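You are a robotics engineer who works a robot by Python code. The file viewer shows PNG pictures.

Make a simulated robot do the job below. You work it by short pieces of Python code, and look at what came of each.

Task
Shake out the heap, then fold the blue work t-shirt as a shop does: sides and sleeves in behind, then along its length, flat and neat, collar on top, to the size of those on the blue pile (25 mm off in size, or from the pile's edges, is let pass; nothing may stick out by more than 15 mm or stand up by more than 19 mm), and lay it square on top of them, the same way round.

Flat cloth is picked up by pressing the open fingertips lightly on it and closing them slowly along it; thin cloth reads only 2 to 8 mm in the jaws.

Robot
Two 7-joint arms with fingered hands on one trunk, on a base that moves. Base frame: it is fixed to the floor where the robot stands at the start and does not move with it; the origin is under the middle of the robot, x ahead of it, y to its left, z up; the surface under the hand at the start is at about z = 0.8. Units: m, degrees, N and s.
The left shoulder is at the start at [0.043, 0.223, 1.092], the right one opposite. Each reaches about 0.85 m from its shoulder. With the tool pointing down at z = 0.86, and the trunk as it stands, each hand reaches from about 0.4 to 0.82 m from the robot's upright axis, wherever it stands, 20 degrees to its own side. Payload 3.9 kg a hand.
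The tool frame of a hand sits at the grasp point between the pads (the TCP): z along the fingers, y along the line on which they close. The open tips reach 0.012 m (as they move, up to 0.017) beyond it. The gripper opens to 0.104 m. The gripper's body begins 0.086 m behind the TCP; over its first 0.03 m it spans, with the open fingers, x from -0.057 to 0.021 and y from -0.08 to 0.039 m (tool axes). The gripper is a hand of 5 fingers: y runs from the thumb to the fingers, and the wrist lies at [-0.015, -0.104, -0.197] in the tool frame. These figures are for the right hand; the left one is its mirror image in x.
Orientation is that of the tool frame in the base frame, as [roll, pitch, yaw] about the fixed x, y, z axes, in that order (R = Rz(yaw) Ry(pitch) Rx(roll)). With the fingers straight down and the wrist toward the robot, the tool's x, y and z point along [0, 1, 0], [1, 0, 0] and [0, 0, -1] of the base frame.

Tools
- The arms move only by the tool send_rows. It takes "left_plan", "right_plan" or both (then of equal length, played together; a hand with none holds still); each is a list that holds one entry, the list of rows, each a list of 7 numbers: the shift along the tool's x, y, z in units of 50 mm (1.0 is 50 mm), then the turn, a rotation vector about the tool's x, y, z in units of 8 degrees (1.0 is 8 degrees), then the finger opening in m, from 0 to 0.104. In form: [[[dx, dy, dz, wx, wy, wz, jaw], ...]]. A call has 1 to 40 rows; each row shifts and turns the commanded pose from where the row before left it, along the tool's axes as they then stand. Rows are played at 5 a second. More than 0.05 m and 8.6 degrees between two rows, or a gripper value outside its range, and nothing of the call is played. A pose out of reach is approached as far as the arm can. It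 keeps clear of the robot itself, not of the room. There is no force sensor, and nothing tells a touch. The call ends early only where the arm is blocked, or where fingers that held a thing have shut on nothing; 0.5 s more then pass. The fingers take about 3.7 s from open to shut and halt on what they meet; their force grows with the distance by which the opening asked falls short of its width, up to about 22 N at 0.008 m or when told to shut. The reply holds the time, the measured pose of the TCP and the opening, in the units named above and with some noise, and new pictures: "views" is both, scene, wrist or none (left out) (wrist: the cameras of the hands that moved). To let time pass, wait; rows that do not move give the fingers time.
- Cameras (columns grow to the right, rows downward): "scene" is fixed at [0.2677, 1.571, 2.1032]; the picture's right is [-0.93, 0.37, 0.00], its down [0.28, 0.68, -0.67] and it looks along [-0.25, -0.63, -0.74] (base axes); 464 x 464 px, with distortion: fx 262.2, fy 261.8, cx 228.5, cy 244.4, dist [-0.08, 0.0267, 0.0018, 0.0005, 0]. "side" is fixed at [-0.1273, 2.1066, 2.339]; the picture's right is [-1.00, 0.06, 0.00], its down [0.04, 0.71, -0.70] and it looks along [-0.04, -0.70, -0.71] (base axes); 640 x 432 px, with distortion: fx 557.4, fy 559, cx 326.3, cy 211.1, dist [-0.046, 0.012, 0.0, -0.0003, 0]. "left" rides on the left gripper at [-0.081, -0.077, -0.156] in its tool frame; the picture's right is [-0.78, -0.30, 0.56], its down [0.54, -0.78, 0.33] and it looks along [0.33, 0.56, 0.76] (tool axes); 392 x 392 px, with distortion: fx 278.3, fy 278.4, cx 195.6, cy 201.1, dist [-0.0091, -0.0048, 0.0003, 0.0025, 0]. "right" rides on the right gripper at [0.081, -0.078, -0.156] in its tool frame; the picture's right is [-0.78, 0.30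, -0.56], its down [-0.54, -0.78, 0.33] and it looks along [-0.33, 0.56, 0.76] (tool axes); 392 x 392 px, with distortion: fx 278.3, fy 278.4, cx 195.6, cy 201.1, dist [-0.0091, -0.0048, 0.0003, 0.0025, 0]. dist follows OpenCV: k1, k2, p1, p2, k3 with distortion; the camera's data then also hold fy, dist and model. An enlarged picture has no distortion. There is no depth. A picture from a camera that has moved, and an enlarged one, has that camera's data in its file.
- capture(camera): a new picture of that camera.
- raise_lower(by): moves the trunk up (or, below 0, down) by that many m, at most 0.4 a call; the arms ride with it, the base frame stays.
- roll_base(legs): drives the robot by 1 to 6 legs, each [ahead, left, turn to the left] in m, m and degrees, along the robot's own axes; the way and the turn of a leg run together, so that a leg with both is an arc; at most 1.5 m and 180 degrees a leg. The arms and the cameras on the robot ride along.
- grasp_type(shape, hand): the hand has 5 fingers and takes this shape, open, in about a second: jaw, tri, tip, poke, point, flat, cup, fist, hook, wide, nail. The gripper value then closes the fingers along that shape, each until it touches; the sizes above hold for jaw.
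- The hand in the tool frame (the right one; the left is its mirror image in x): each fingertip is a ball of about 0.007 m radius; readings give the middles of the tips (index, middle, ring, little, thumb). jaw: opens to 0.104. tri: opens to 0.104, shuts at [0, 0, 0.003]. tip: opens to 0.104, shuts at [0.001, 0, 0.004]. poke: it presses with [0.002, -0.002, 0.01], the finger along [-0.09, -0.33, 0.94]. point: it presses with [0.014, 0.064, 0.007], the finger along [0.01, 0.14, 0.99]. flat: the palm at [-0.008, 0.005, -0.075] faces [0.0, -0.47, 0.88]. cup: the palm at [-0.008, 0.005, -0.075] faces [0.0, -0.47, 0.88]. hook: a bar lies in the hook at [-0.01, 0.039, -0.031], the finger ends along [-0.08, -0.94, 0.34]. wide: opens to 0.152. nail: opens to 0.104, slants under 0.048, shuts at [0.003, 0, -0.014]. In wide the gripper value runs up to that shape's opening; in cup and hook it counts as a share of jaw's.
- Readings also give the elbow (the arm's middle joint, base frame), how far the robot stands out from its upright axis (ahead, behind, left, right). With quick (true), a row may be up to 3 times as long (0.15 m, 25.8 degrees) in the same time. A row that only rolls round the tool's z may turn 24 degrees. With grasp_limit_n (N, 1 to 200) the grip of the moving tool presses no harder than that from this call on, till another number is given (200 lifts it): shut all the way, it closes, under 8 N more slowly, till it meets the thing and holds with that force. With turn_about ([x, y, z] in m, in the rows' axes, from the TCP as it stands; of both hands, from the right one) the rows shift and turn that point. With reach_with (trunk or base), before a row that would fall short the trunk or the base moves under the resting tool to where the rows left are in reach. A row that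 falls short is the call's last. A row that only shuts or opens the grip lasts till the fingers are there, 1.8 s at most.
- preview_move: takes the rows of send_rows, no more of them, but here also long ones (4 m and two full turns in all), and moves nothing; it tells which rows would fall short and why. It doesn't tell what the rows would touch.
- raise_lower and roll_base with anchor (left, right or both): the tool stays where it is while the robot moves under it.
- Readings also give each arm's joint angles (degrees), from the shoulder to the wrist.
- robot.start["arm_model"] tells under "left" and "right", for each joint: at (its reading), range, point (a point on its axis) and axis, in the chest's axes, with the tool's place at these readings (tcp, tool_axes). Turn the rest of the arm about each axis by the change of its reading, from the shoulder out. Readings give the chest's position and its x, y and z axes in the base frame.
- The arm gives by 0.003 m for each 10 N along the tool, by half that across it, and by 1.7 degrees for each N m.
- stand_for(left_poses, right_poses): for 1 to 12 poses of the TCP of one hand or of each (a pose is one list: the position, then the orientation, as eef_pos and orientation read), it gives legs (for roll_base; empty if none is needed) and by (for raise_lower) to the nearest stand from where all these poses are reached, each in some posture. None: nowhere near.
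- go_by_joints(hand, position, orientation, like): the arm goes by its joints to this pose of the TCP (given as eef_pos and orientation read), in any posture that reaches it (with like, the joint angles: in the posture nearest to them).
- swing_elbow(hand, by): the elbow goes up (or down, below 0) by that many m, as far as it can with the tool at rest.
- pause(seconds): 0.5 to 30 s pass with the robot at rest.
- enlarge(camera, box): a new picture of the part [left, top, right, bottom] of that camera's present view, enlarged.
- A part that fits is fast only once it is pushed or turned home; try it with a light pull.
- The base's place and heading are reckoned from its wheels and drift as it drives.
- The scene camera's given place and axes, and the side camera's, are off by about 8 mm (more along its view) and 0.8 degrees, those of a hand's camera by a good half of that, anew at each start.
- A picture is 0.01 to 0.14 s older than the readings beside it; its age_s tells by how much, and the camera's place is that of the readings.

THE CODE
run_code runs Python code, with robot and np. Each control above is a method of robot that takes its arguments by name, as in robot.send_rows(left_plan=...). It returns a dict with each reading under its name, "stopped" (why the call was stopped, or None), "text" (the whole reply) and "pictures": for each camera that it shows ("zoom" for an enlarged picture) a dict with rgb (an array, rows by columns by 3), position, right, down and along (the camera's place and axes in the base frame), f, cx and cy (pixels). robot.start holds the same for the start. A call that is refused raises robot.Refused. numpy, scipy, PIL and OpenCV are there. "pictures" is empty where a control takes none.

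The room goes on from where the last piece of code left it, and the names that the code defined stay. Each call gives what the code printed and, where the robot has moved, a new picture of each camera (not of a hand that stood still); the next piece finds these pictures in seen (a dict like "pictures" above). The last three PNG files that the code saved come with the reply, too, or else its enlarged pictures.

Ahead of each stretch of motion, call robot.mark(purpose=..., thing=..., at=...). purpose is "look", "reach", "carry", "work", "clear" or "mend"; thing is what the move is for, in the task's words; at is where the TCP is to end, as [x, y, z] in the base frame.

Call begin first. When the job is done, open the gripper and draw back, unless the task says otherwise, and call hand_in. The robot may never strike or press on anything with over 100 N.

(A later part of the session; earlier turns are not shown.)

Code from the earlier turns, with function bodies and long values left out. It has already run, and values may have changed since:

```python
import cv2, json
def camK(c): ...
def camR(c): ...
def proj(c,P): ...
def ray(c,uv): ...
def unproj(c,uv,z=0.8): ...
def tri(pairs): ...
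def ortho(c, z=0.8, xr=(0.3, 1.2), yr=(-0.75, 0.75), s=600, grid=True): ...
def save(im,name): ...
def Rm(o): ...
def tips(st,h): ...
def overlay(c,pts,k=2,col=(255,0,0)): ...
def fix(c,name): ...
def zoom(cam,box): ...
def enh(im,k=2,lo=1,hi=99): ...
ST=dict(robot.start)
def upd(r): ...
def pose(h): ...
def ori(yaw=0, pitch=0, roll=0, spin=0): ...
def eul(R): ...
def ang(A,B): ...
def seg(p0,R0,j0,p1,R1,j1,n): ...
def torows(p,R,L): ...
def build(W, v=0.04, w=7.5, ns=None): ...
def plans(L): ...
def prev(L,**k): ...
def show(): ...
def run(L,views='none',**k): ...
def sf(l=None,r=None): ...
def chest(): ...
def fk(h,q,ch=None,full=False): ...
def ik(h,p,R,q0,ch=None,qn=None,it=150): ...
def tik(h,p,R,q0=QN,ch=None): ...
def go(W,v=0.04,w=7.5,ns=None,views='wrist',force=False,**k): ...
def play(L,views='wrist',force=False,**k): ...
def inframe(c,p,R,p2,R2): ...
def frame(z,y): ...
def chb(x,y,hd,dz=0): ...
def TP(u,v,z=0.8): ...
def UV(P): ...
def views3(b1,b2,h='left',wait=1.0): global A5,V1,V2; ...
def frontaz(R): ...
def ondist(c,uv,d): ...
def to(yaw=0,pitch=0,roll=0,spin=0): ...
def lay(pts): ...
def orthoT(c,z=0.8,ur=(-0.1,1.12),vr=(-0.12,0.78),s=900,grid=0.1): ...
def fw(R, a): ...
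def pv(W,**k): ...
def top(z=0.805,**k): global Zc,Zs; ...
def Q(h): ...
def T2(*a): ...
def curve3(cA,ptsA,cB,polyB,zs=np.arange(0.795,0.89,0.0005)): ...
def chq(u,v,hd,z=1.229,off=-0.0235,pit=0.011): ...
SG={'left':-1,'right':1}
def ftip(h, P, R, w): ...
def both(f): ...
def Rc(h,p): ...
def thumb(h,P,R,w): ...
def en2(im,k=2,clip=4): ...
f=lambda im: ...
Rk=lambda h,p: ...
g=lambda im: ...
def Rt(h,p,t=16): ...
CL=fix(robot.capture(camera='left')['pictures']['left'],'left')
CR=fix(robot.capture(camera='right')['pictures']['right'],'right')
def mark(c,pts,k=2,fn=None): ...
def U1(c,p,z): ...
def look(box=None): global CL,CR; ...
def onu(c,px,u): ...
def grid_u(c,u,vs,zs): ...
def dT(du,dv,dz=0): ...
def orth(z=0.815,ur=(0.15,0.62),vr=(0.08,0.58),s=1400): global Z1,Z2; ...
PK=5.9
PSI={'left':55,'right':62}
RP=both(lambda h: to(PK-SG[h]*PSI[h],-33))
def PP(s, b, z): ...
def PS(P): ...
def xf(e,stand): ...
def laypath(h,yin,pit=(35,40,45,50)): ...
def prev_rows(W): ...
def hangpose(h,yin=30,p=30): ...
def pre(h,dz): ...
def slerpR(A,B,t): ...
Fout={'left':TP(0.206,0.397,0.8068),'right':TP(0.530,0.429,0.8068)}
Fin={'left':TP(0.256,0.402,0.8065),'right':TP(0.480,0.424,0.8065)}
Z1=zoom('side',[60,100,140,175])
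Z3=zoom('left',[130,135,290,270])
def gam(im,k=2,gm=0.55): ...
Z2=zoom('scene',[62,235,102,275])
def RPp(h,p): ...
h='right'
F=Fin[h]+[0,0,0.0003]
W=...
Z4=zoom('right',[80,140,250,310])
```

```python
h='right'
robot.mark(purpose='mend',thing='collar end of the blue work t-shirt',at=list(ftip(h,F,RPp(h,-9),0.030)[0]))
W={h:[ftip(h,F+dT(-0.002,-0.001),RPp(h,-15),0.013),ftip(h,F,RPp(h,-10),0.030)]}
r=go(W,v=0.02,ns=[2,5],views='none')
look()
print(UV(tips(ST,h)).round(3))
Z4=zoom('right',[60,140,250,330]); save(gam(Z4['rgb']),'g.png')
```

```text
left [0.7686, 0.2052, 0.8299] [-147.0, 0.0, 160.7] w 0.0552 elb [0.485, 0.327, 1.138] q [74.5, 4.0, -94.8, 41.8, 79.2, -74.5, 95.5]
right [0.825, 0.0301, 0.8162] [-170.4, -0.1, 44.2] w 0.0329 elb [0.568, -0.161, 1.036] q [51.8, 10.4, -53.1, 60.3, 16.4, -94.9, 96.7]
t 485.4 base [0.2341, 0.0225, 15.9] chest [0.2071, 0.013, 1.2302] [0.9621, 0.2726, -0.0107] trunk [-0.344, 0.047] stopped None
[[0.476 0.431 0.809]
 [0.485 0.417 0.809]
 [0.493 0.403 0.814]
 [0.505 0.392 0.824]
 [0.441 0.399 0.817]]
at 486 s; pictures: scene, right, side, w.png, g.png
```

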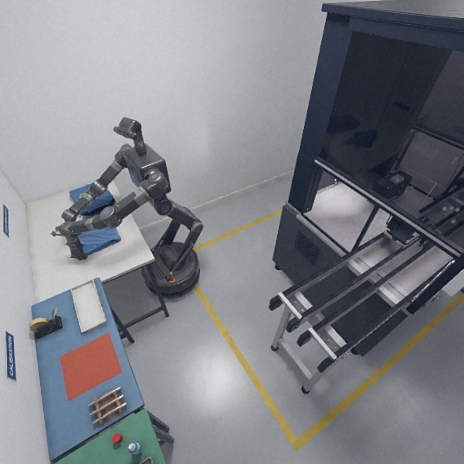

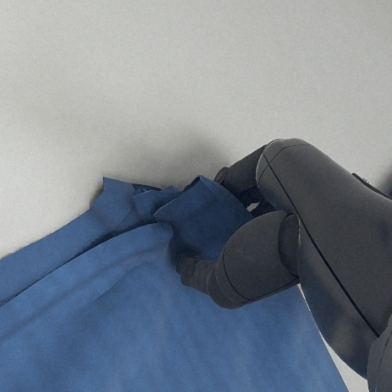

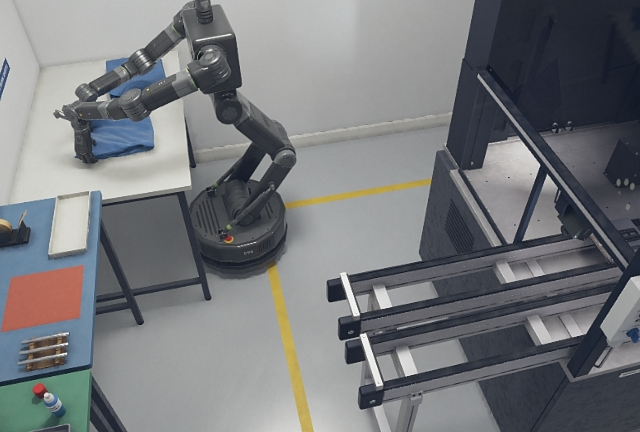

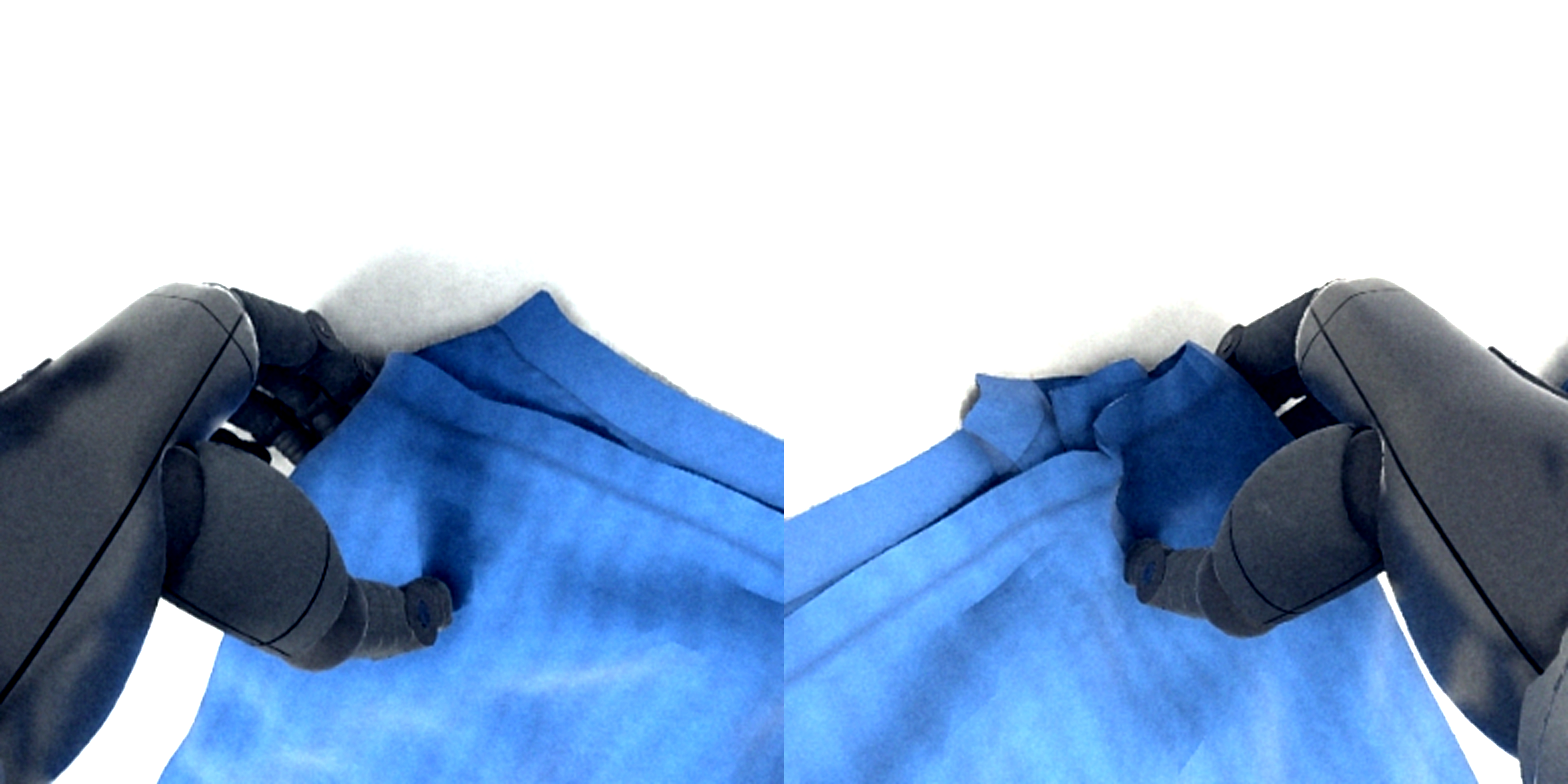

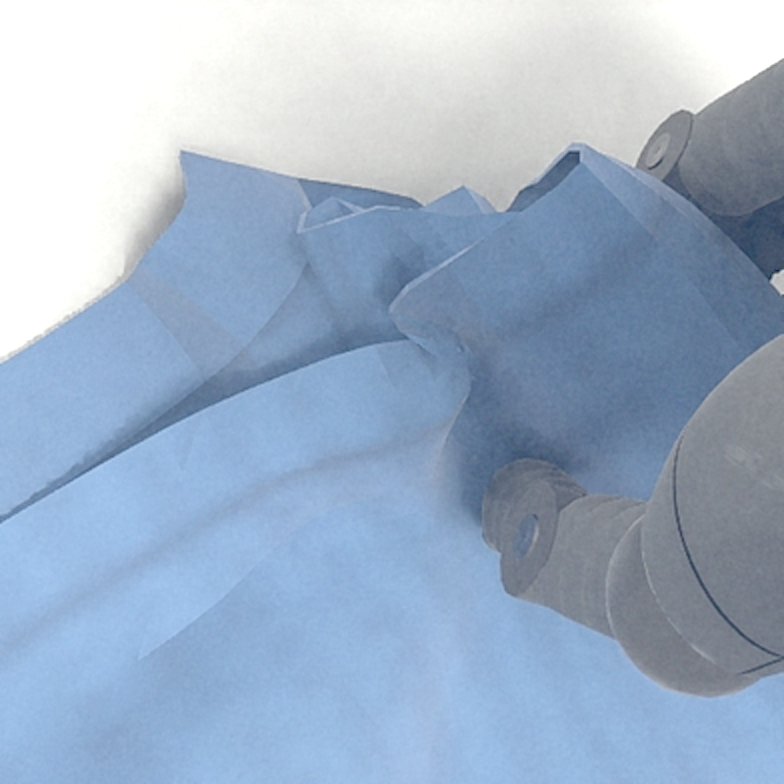

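```python
h='right'; Tq=TP(0.441,0.399,0.8153)
robot.mark(purpose='reach',thing='collar end of the blue work t-shirt',at=list(thumb(h,Tq,RPp(h,-20),0.008)[0]))
W={h:[thumb(h,Tq,RPp(h,-11),0.030),thumb(h,Tq,RPp(h,-13),0.021),thumb(h,Tq,RPp(h,-17),0.011),thumb(h,Tq+[0,0,0.0005],RPp(h,-20),0.007),(None,None,0.0)]}
r=go(W,v=0.02,ns=[1,3,4,2,2],views='none')
print(UV(tips(ST,h)).round(3))
look(); Z4=zoom('right',[60,140,250,330]); save(gam(Z4['rgb']),'g.png')
```

```text
left [0.7689, 0.2053, 0.83] [-147.1, 0.0, 160.7] w 0.055 elb [0.485, 0.327, 1.138] q [74.5, 4.0, -94.8, 41.9, 79.2, -74.5, 95.5]
right [0.8158, 0.0389, 0.8151] [-159.9, 0.3, 43.7] w 0.0087 elb [0.568, -0.163, 1.037] q [51.6, 10.4, -47.4, 58.4, 23.7, -94.2, 92.6]
t 489.2 base [0.2342, 0.0225, 15.9] chest [0.2075, 0.0128, 1.2302] [0.962, 0.2727, -0.0109] trunk [-0.344, 0.047] stopped None
[[0.456 0.415 0.809]
 [0.466 0.402 0.808]
 [0.474 0.388 0.811]
 [0.485 0.378 0.824]
 [0.443 0.402 0.816]]
at 489 s; pictures: scene, right, side, w.png, g.png
```

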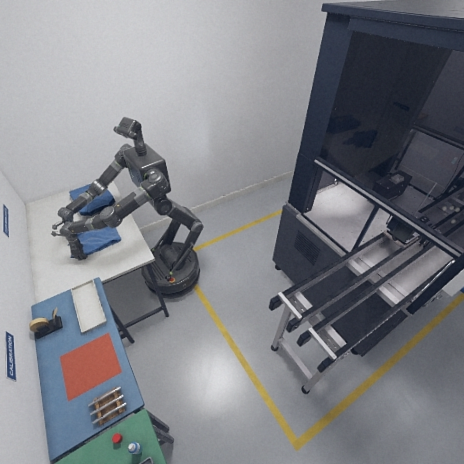

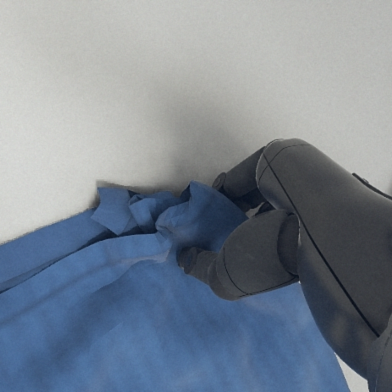

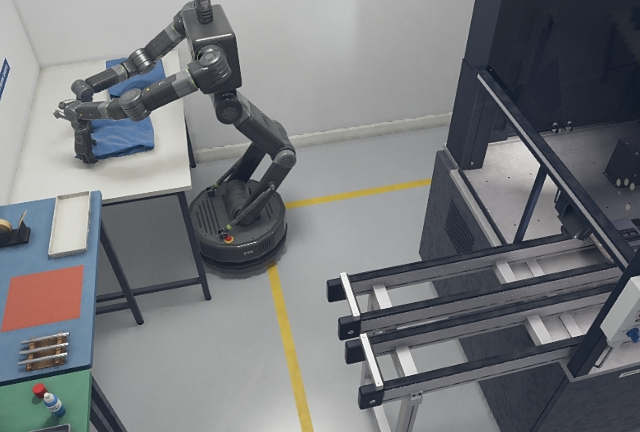

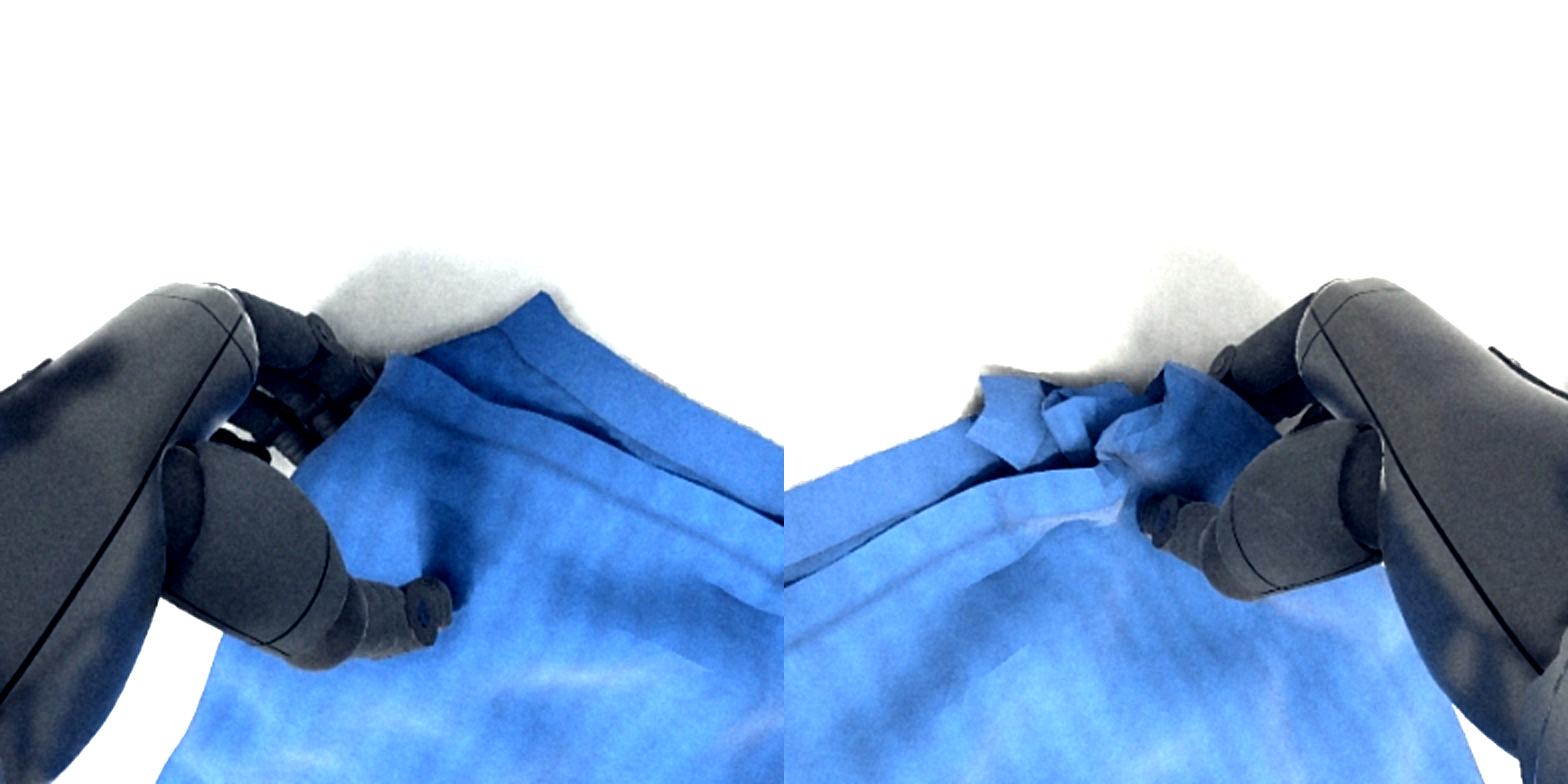

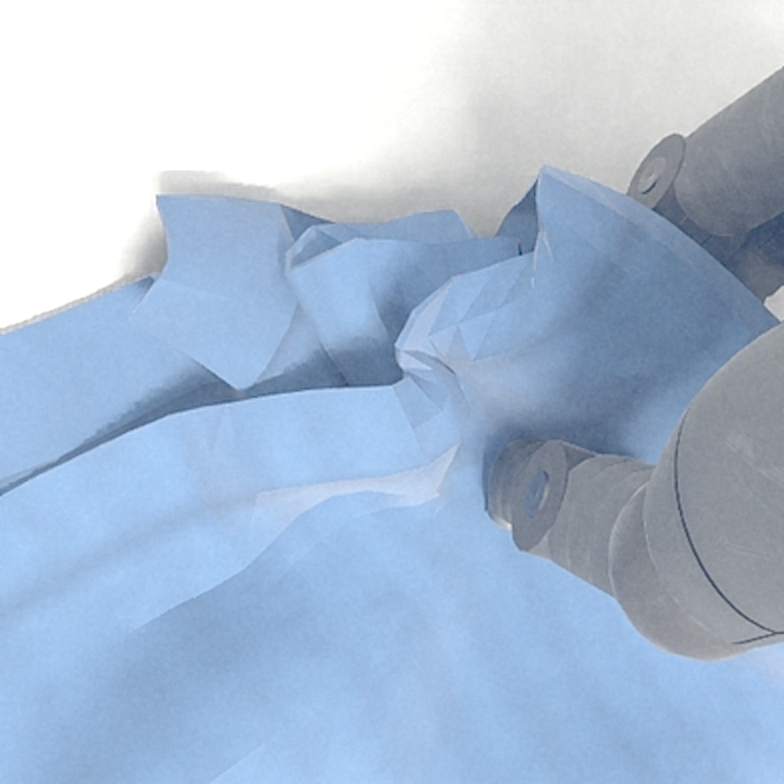

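```python
h='right'
p=pose(h)[0]+dT(0.026,0.018,0.028)
r=go({h:[(p,RPp(h,-30),0.0)]},v=0.01,views='none')
print(UV(tips(ST,h)).round(3))
look(); Z4=zoom('right',[60,140,250,330]); save(gam(Z4['rgb']),'g.png')
Z2=zoom('scene',[55,225,105,275]); save(gam(Z2['rgb']),'h.png')
```

```text
left [0.769, 0.2051, 0.83] [-147.1, 0.0, 160.8] w 0.0552 elb [0.485, 0.327, 1.138] q [74.5, 4.1, -94.8, 42.2, 79.2, -74.6, 95.7]
right [0.8362, 0.0168, 0.8395] [-150.0, 0.1, 44.2] w 0.0071 elb [0.582, -0.175, 1.056] q [55.1, 12.8, -40.9, 52.7, 32.2, -93.8, 83.2]
t 490.9 base [0.2341, 0.0225, 15.9] chest [0.2082, 0.0128, 1.2302] [0.962, 0.2727, -0.0115] trunk [-0.344, 0.047] stopped None
[[0.48  0.431 0.83 ]
 [0.489 0.417 0.831]
 [0.498 0.403 0.836]
 [0.512 0.394 0.846]
 [0.468 0.418 0.842]]
at 491 s; pictures: scene, right, side, w.png, g.png, h.png
```

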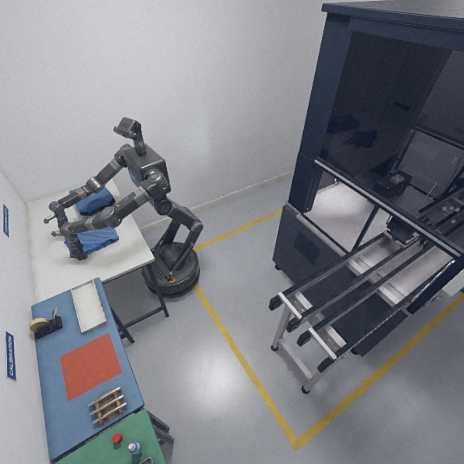

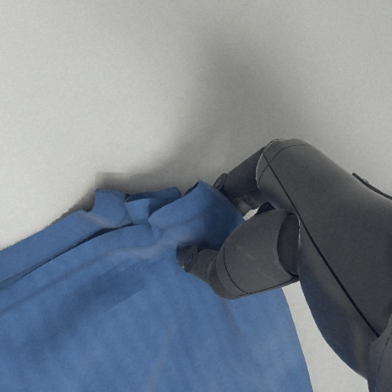

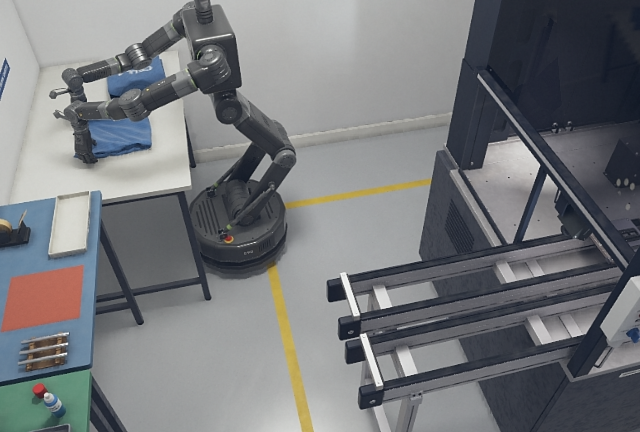

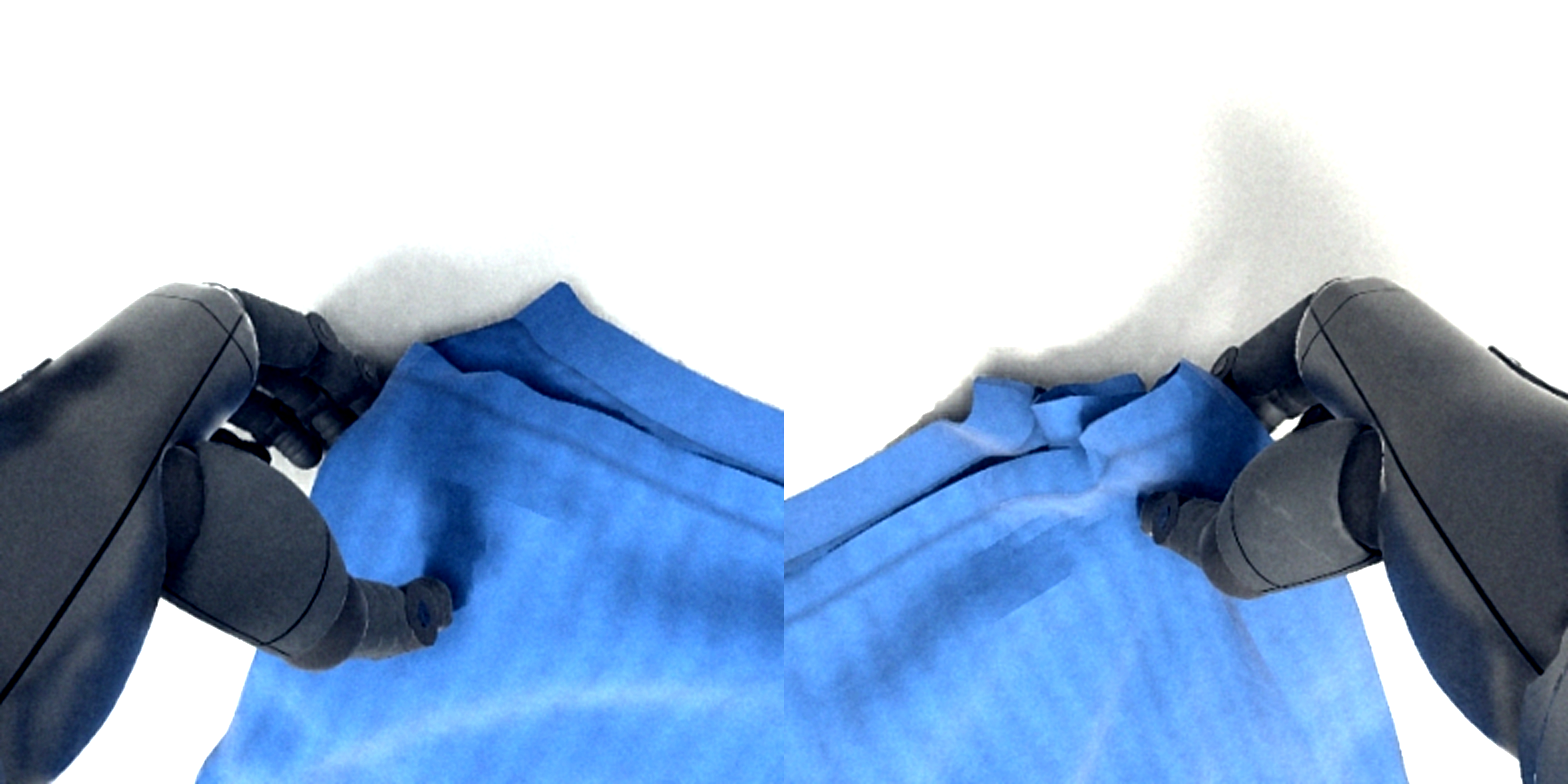

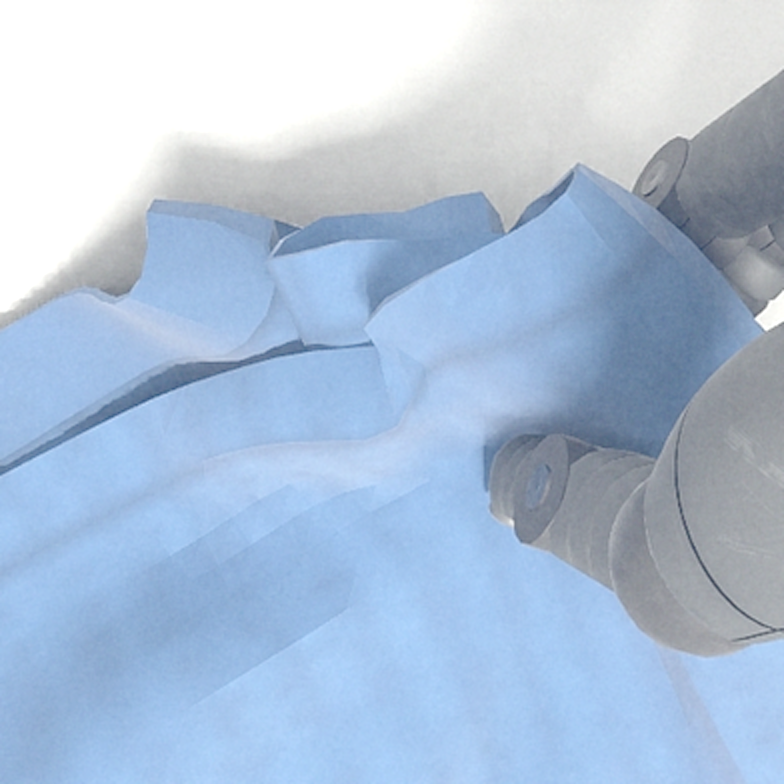

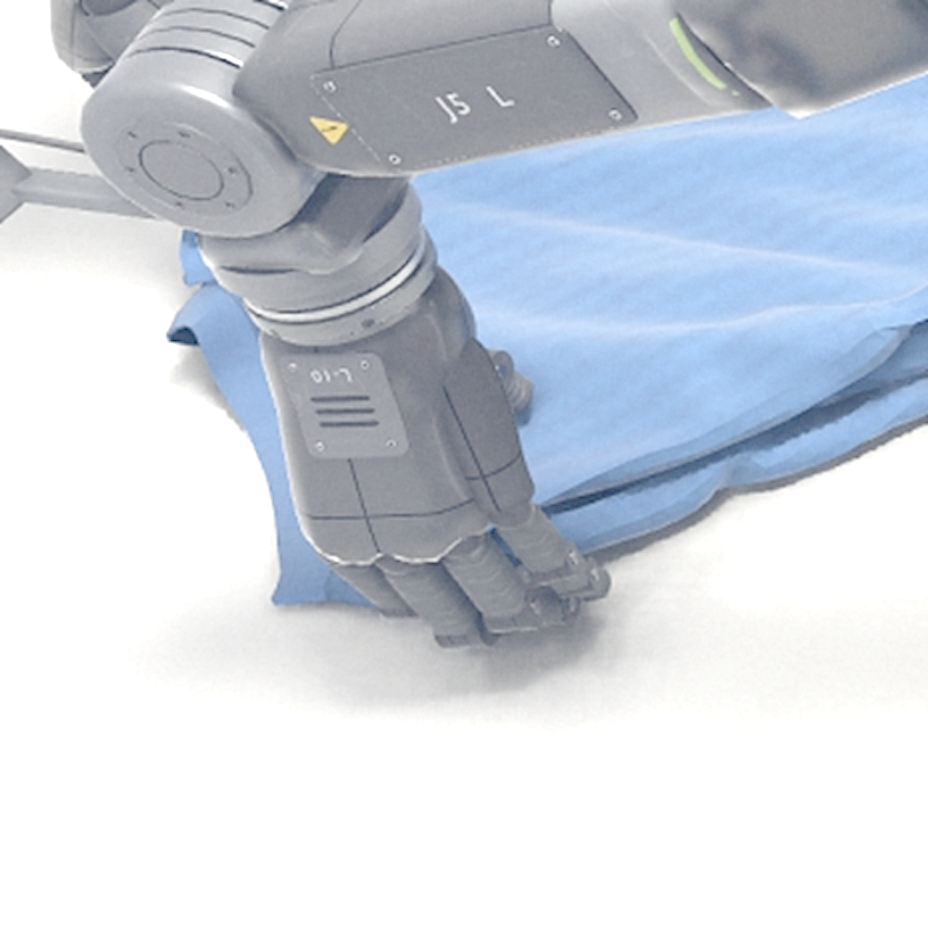

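```python
print('L col',U1(CL,(565,283),0.803),'hem',[U1(CL,(415,342),z) for z in (0.82,0.83)],'seam',U1(CL,(432,342),0.808),'edge',U1(CL,(322,460),0.82),U1(CL,(310,500),0.81),U1(CL,(240,700),0.81))
print('R col',[U1(CR,(191,378),z) for z in (0.82,0.83)])
Z3=zoom('left',[110,130,300,320]); save(gam(Z3['rgb']),'g.png')
Z1=zoom('side',[70,125,130,170]); save(gam(Z1['rgb']),'h.png')
```

```text
L col [0.295 0.478 0.803] hem [array([0.261, 0.44 , 0.82 ]), array([0.263, 0.442, 0.83 ])] seam [0.264 0.441 0.808] edge [0.247 0.386 0.82 ] [0.246 0.364 0.81 ] [0.254 0.26  0.81 ]
R col [array([0.435, 0.485, 0.82 ]), array([0.435, 0.486, 0.83 ])]
at 491 s; pictures: g.png, h.png
```

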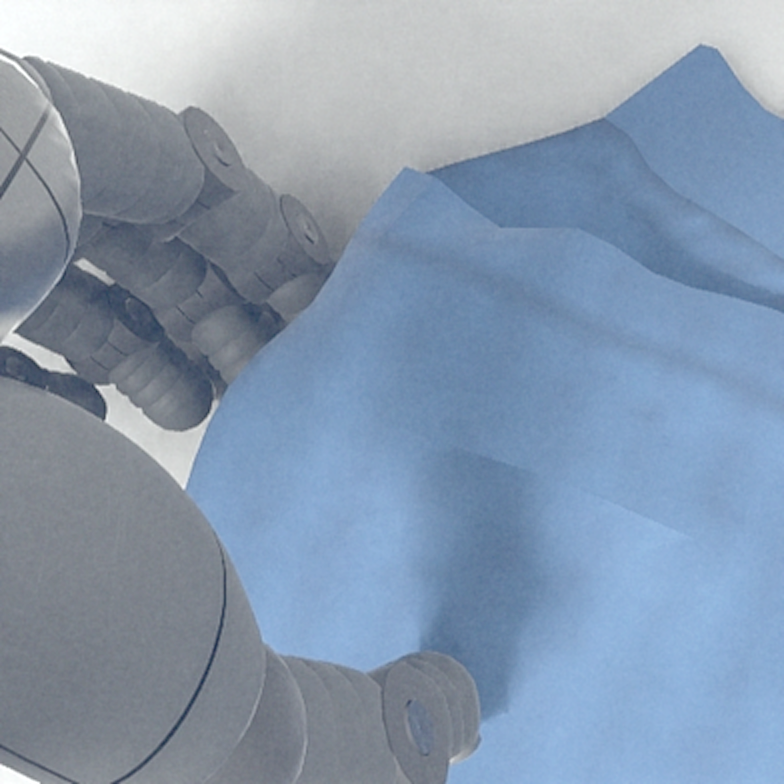

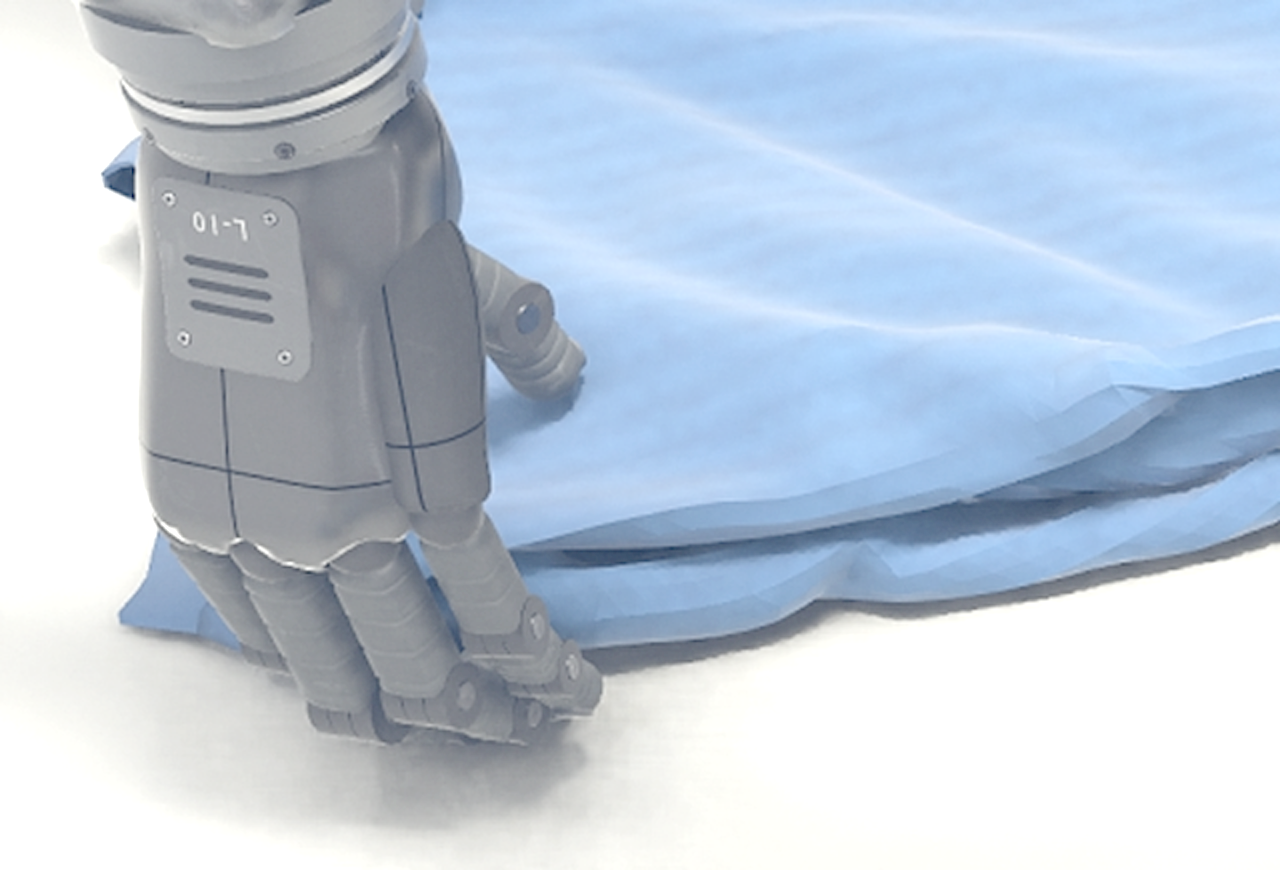

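```python
PSI['left']=60; h='left'
FL=TP(0.256,0.410,0.8063); e1=ftip(h,FL,RPp(h,-9),0.029); Tq=e1[0]+e1[1]@np.array([0,-(0.029/2+0.008),0.003]); print(UV(Tq))
pr=pose('right')[0]+dT(-0.004,0,-0.012)
robot.mark(purpose='reach',thing='collar end of the blue work t-shirt',at=list(thumb(h,Tq,RPp(h,-20),0.008)[0]))
W={h:[ftip(h,FL,RPp(h,-28),0.032),e1,thumb(h,Tq,RPp(h,-12),0.020),thumb(h,Tq,RPp(h,-16),0.011),thumb(h,Tq+[0,0,0.0008],RPp(h,-20),0.007),(None,None,0.0)],
   'right':[(pr,RPp('right',-33),0.0)]+[None]*5}
r=go(W,v=0.02,ns=[4,4,3,3,2,2],views='none')
print(UV(tips(ST,h)).round(3))
look(); Z3=zoom('left',[130,130,320,320]); save(gam(Z3['rgb']),'g.png')
```

```text
[[0.29626447 0.39432302 0.81466465]]
left [0.7806, 0.2014, 0.8152] [-160.2, 0.0, 166.2] w 0.0076 elb [0.488, 0.289, 1.121] q [70.9, -2.5, -90.7, 38.4, 60.2, -79.2, 107.0]
right [0.8363, 0.0208, 0.8278] [-146.9, -0.1, 44.1] w 0.006 elb [0.582, -0.168, 1.057] q [55.4, 11.6, -39.7, 47.9, 33.8, -91.2, 80.7]
t 495.6 base [0.2342, 0.0225, 15.9] chest [0.208, 0.0126, 1.2308] [0.962, 0.2727, -0.0111] trunk [-0.344, 0.047] stopped None
[[0.279 0.411 0.808]
 [0.272 0.393 0.808]
 [0.268 0.379 0.813]
 [0.257 0.366 0.824]
 [0.291 0.399 0.816]]
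at 496 s; pictures: scene, right, left, side, w.png, g.png
```

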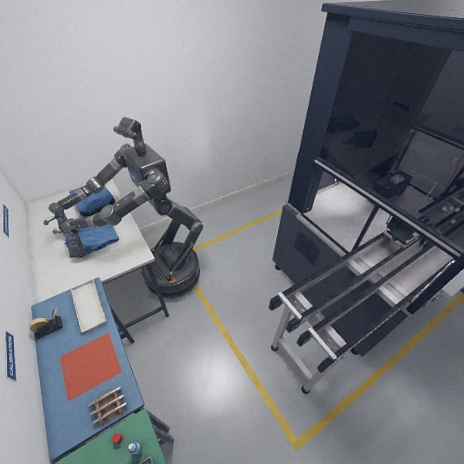

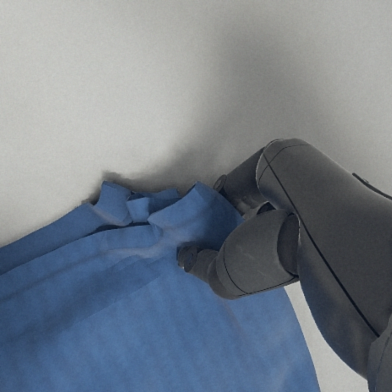

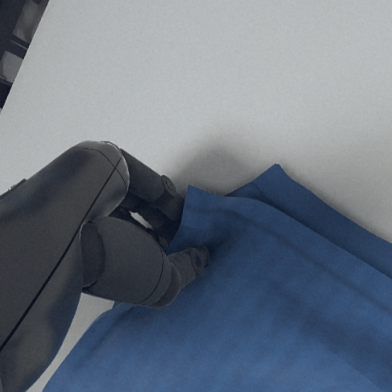

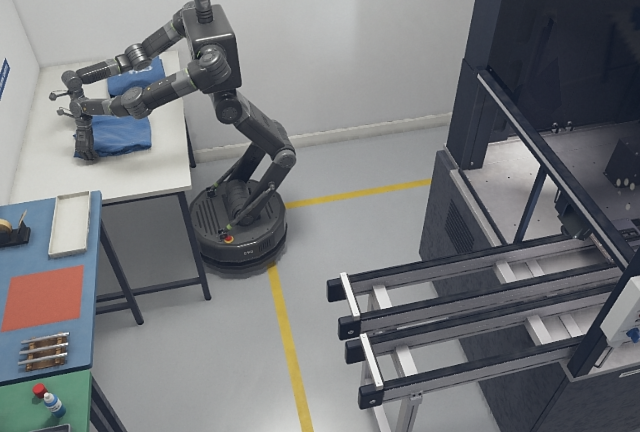

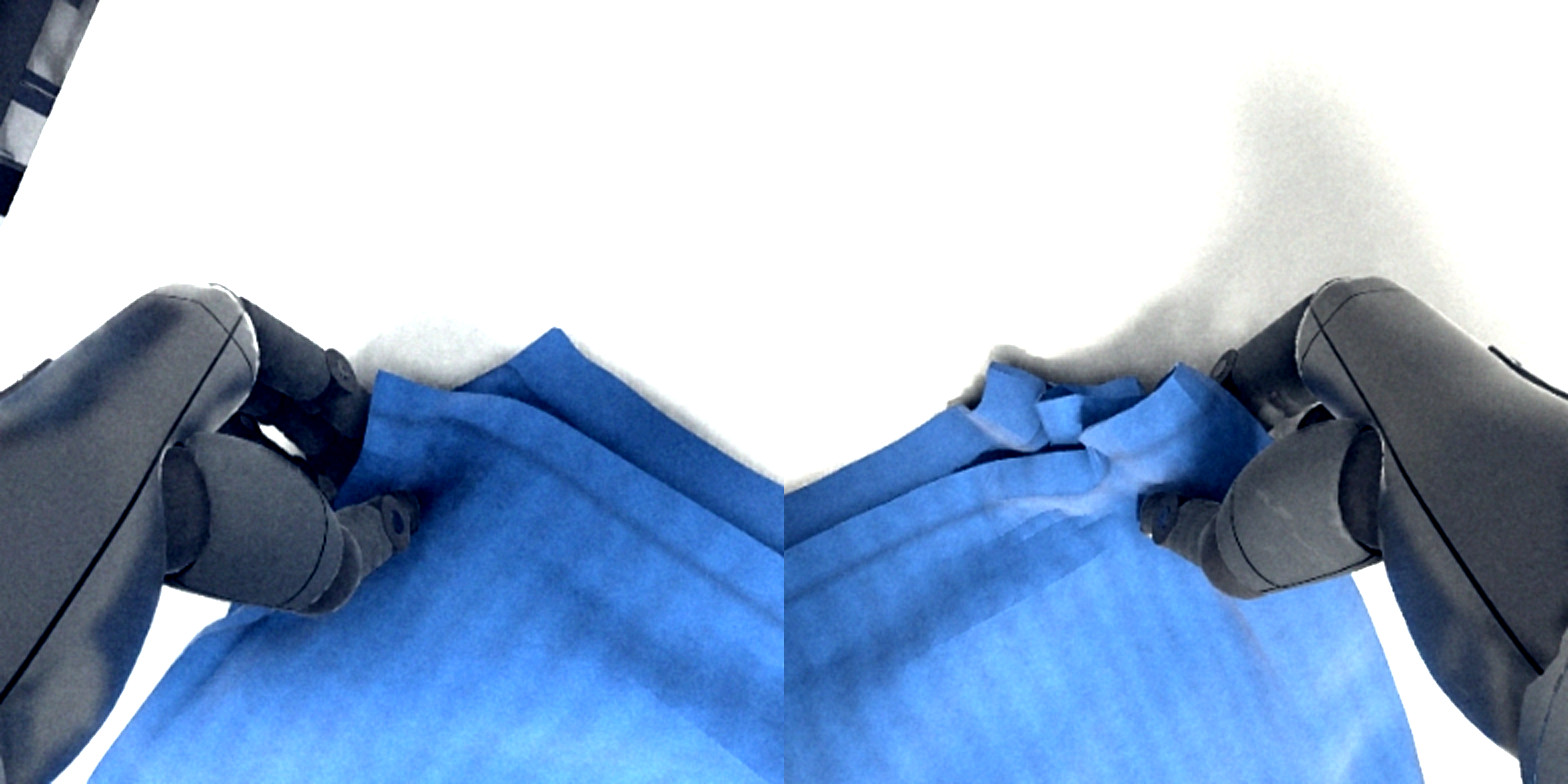

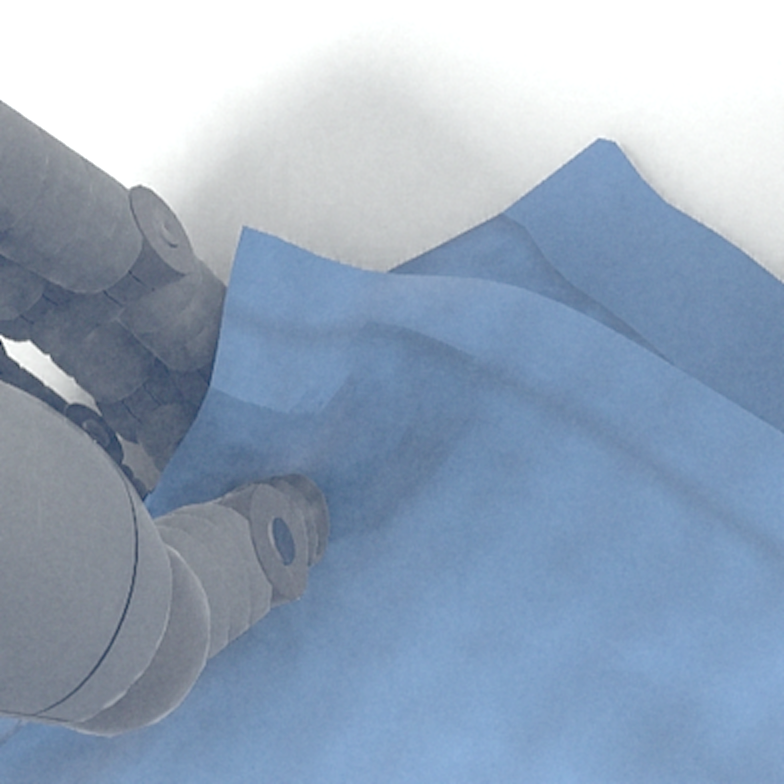

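```python
print(UV(pose('left')[0]),UV(pose('right')[0]))
P1={'left':TP(0.281,0.395,0.885),'right':TP(0.473,0.418,0.885)}
robot.mark(purpose='carry',thing='folded blue work t-shirt',at=list(P1['right']))
W=both(lambda h:[(P1[h],to(PK-SG[h]*54,-27),0.0)])
r=go(W,v=0.015,views='none')
look(); 
Z2=zoom('scene',[45,215,115,285]); save(gam(Z2['rgb']),'h.png')
Z3=zoom('left',[130,110,392,372]); Z4=zoom('right',[0,110,262,372]); save(np.hstack([gam(Z3['rgb']),gam(Z4['rgb'])]),'g.png')
```

```text
[[0.28548   0.4004208 0.8152   ]] [[0.4729936 0.423444  0.8278   ]]
left [0.7732, 0.2046, 0.8837] [-152.6, 0.2, 160.1] w 0.0073 elb [0.484, 0.338, 1.147] q [75.3, 5.9, -84.2, 51.0, 66.0, -85.1, 100.4]
right [0.8298, 0.0207, 0.8848] [-152.6, -0.1, 52.1] w 0.006 elb [0.589, -0.187, 1.067] q [57.2, 15.3, -43.6, 61.3, 34.2, -99.1, 79.8]
t 497.2 base [0.2342, 0.0225, 15.9] chest [0.2083, 0.013, 1.2307] [0.962, 0.2727, -0.0115] trunk [-0.344, 0.047] stopped None
at 498 s; pictures: scene, right, left, side, w.png, h.png, g.png
```

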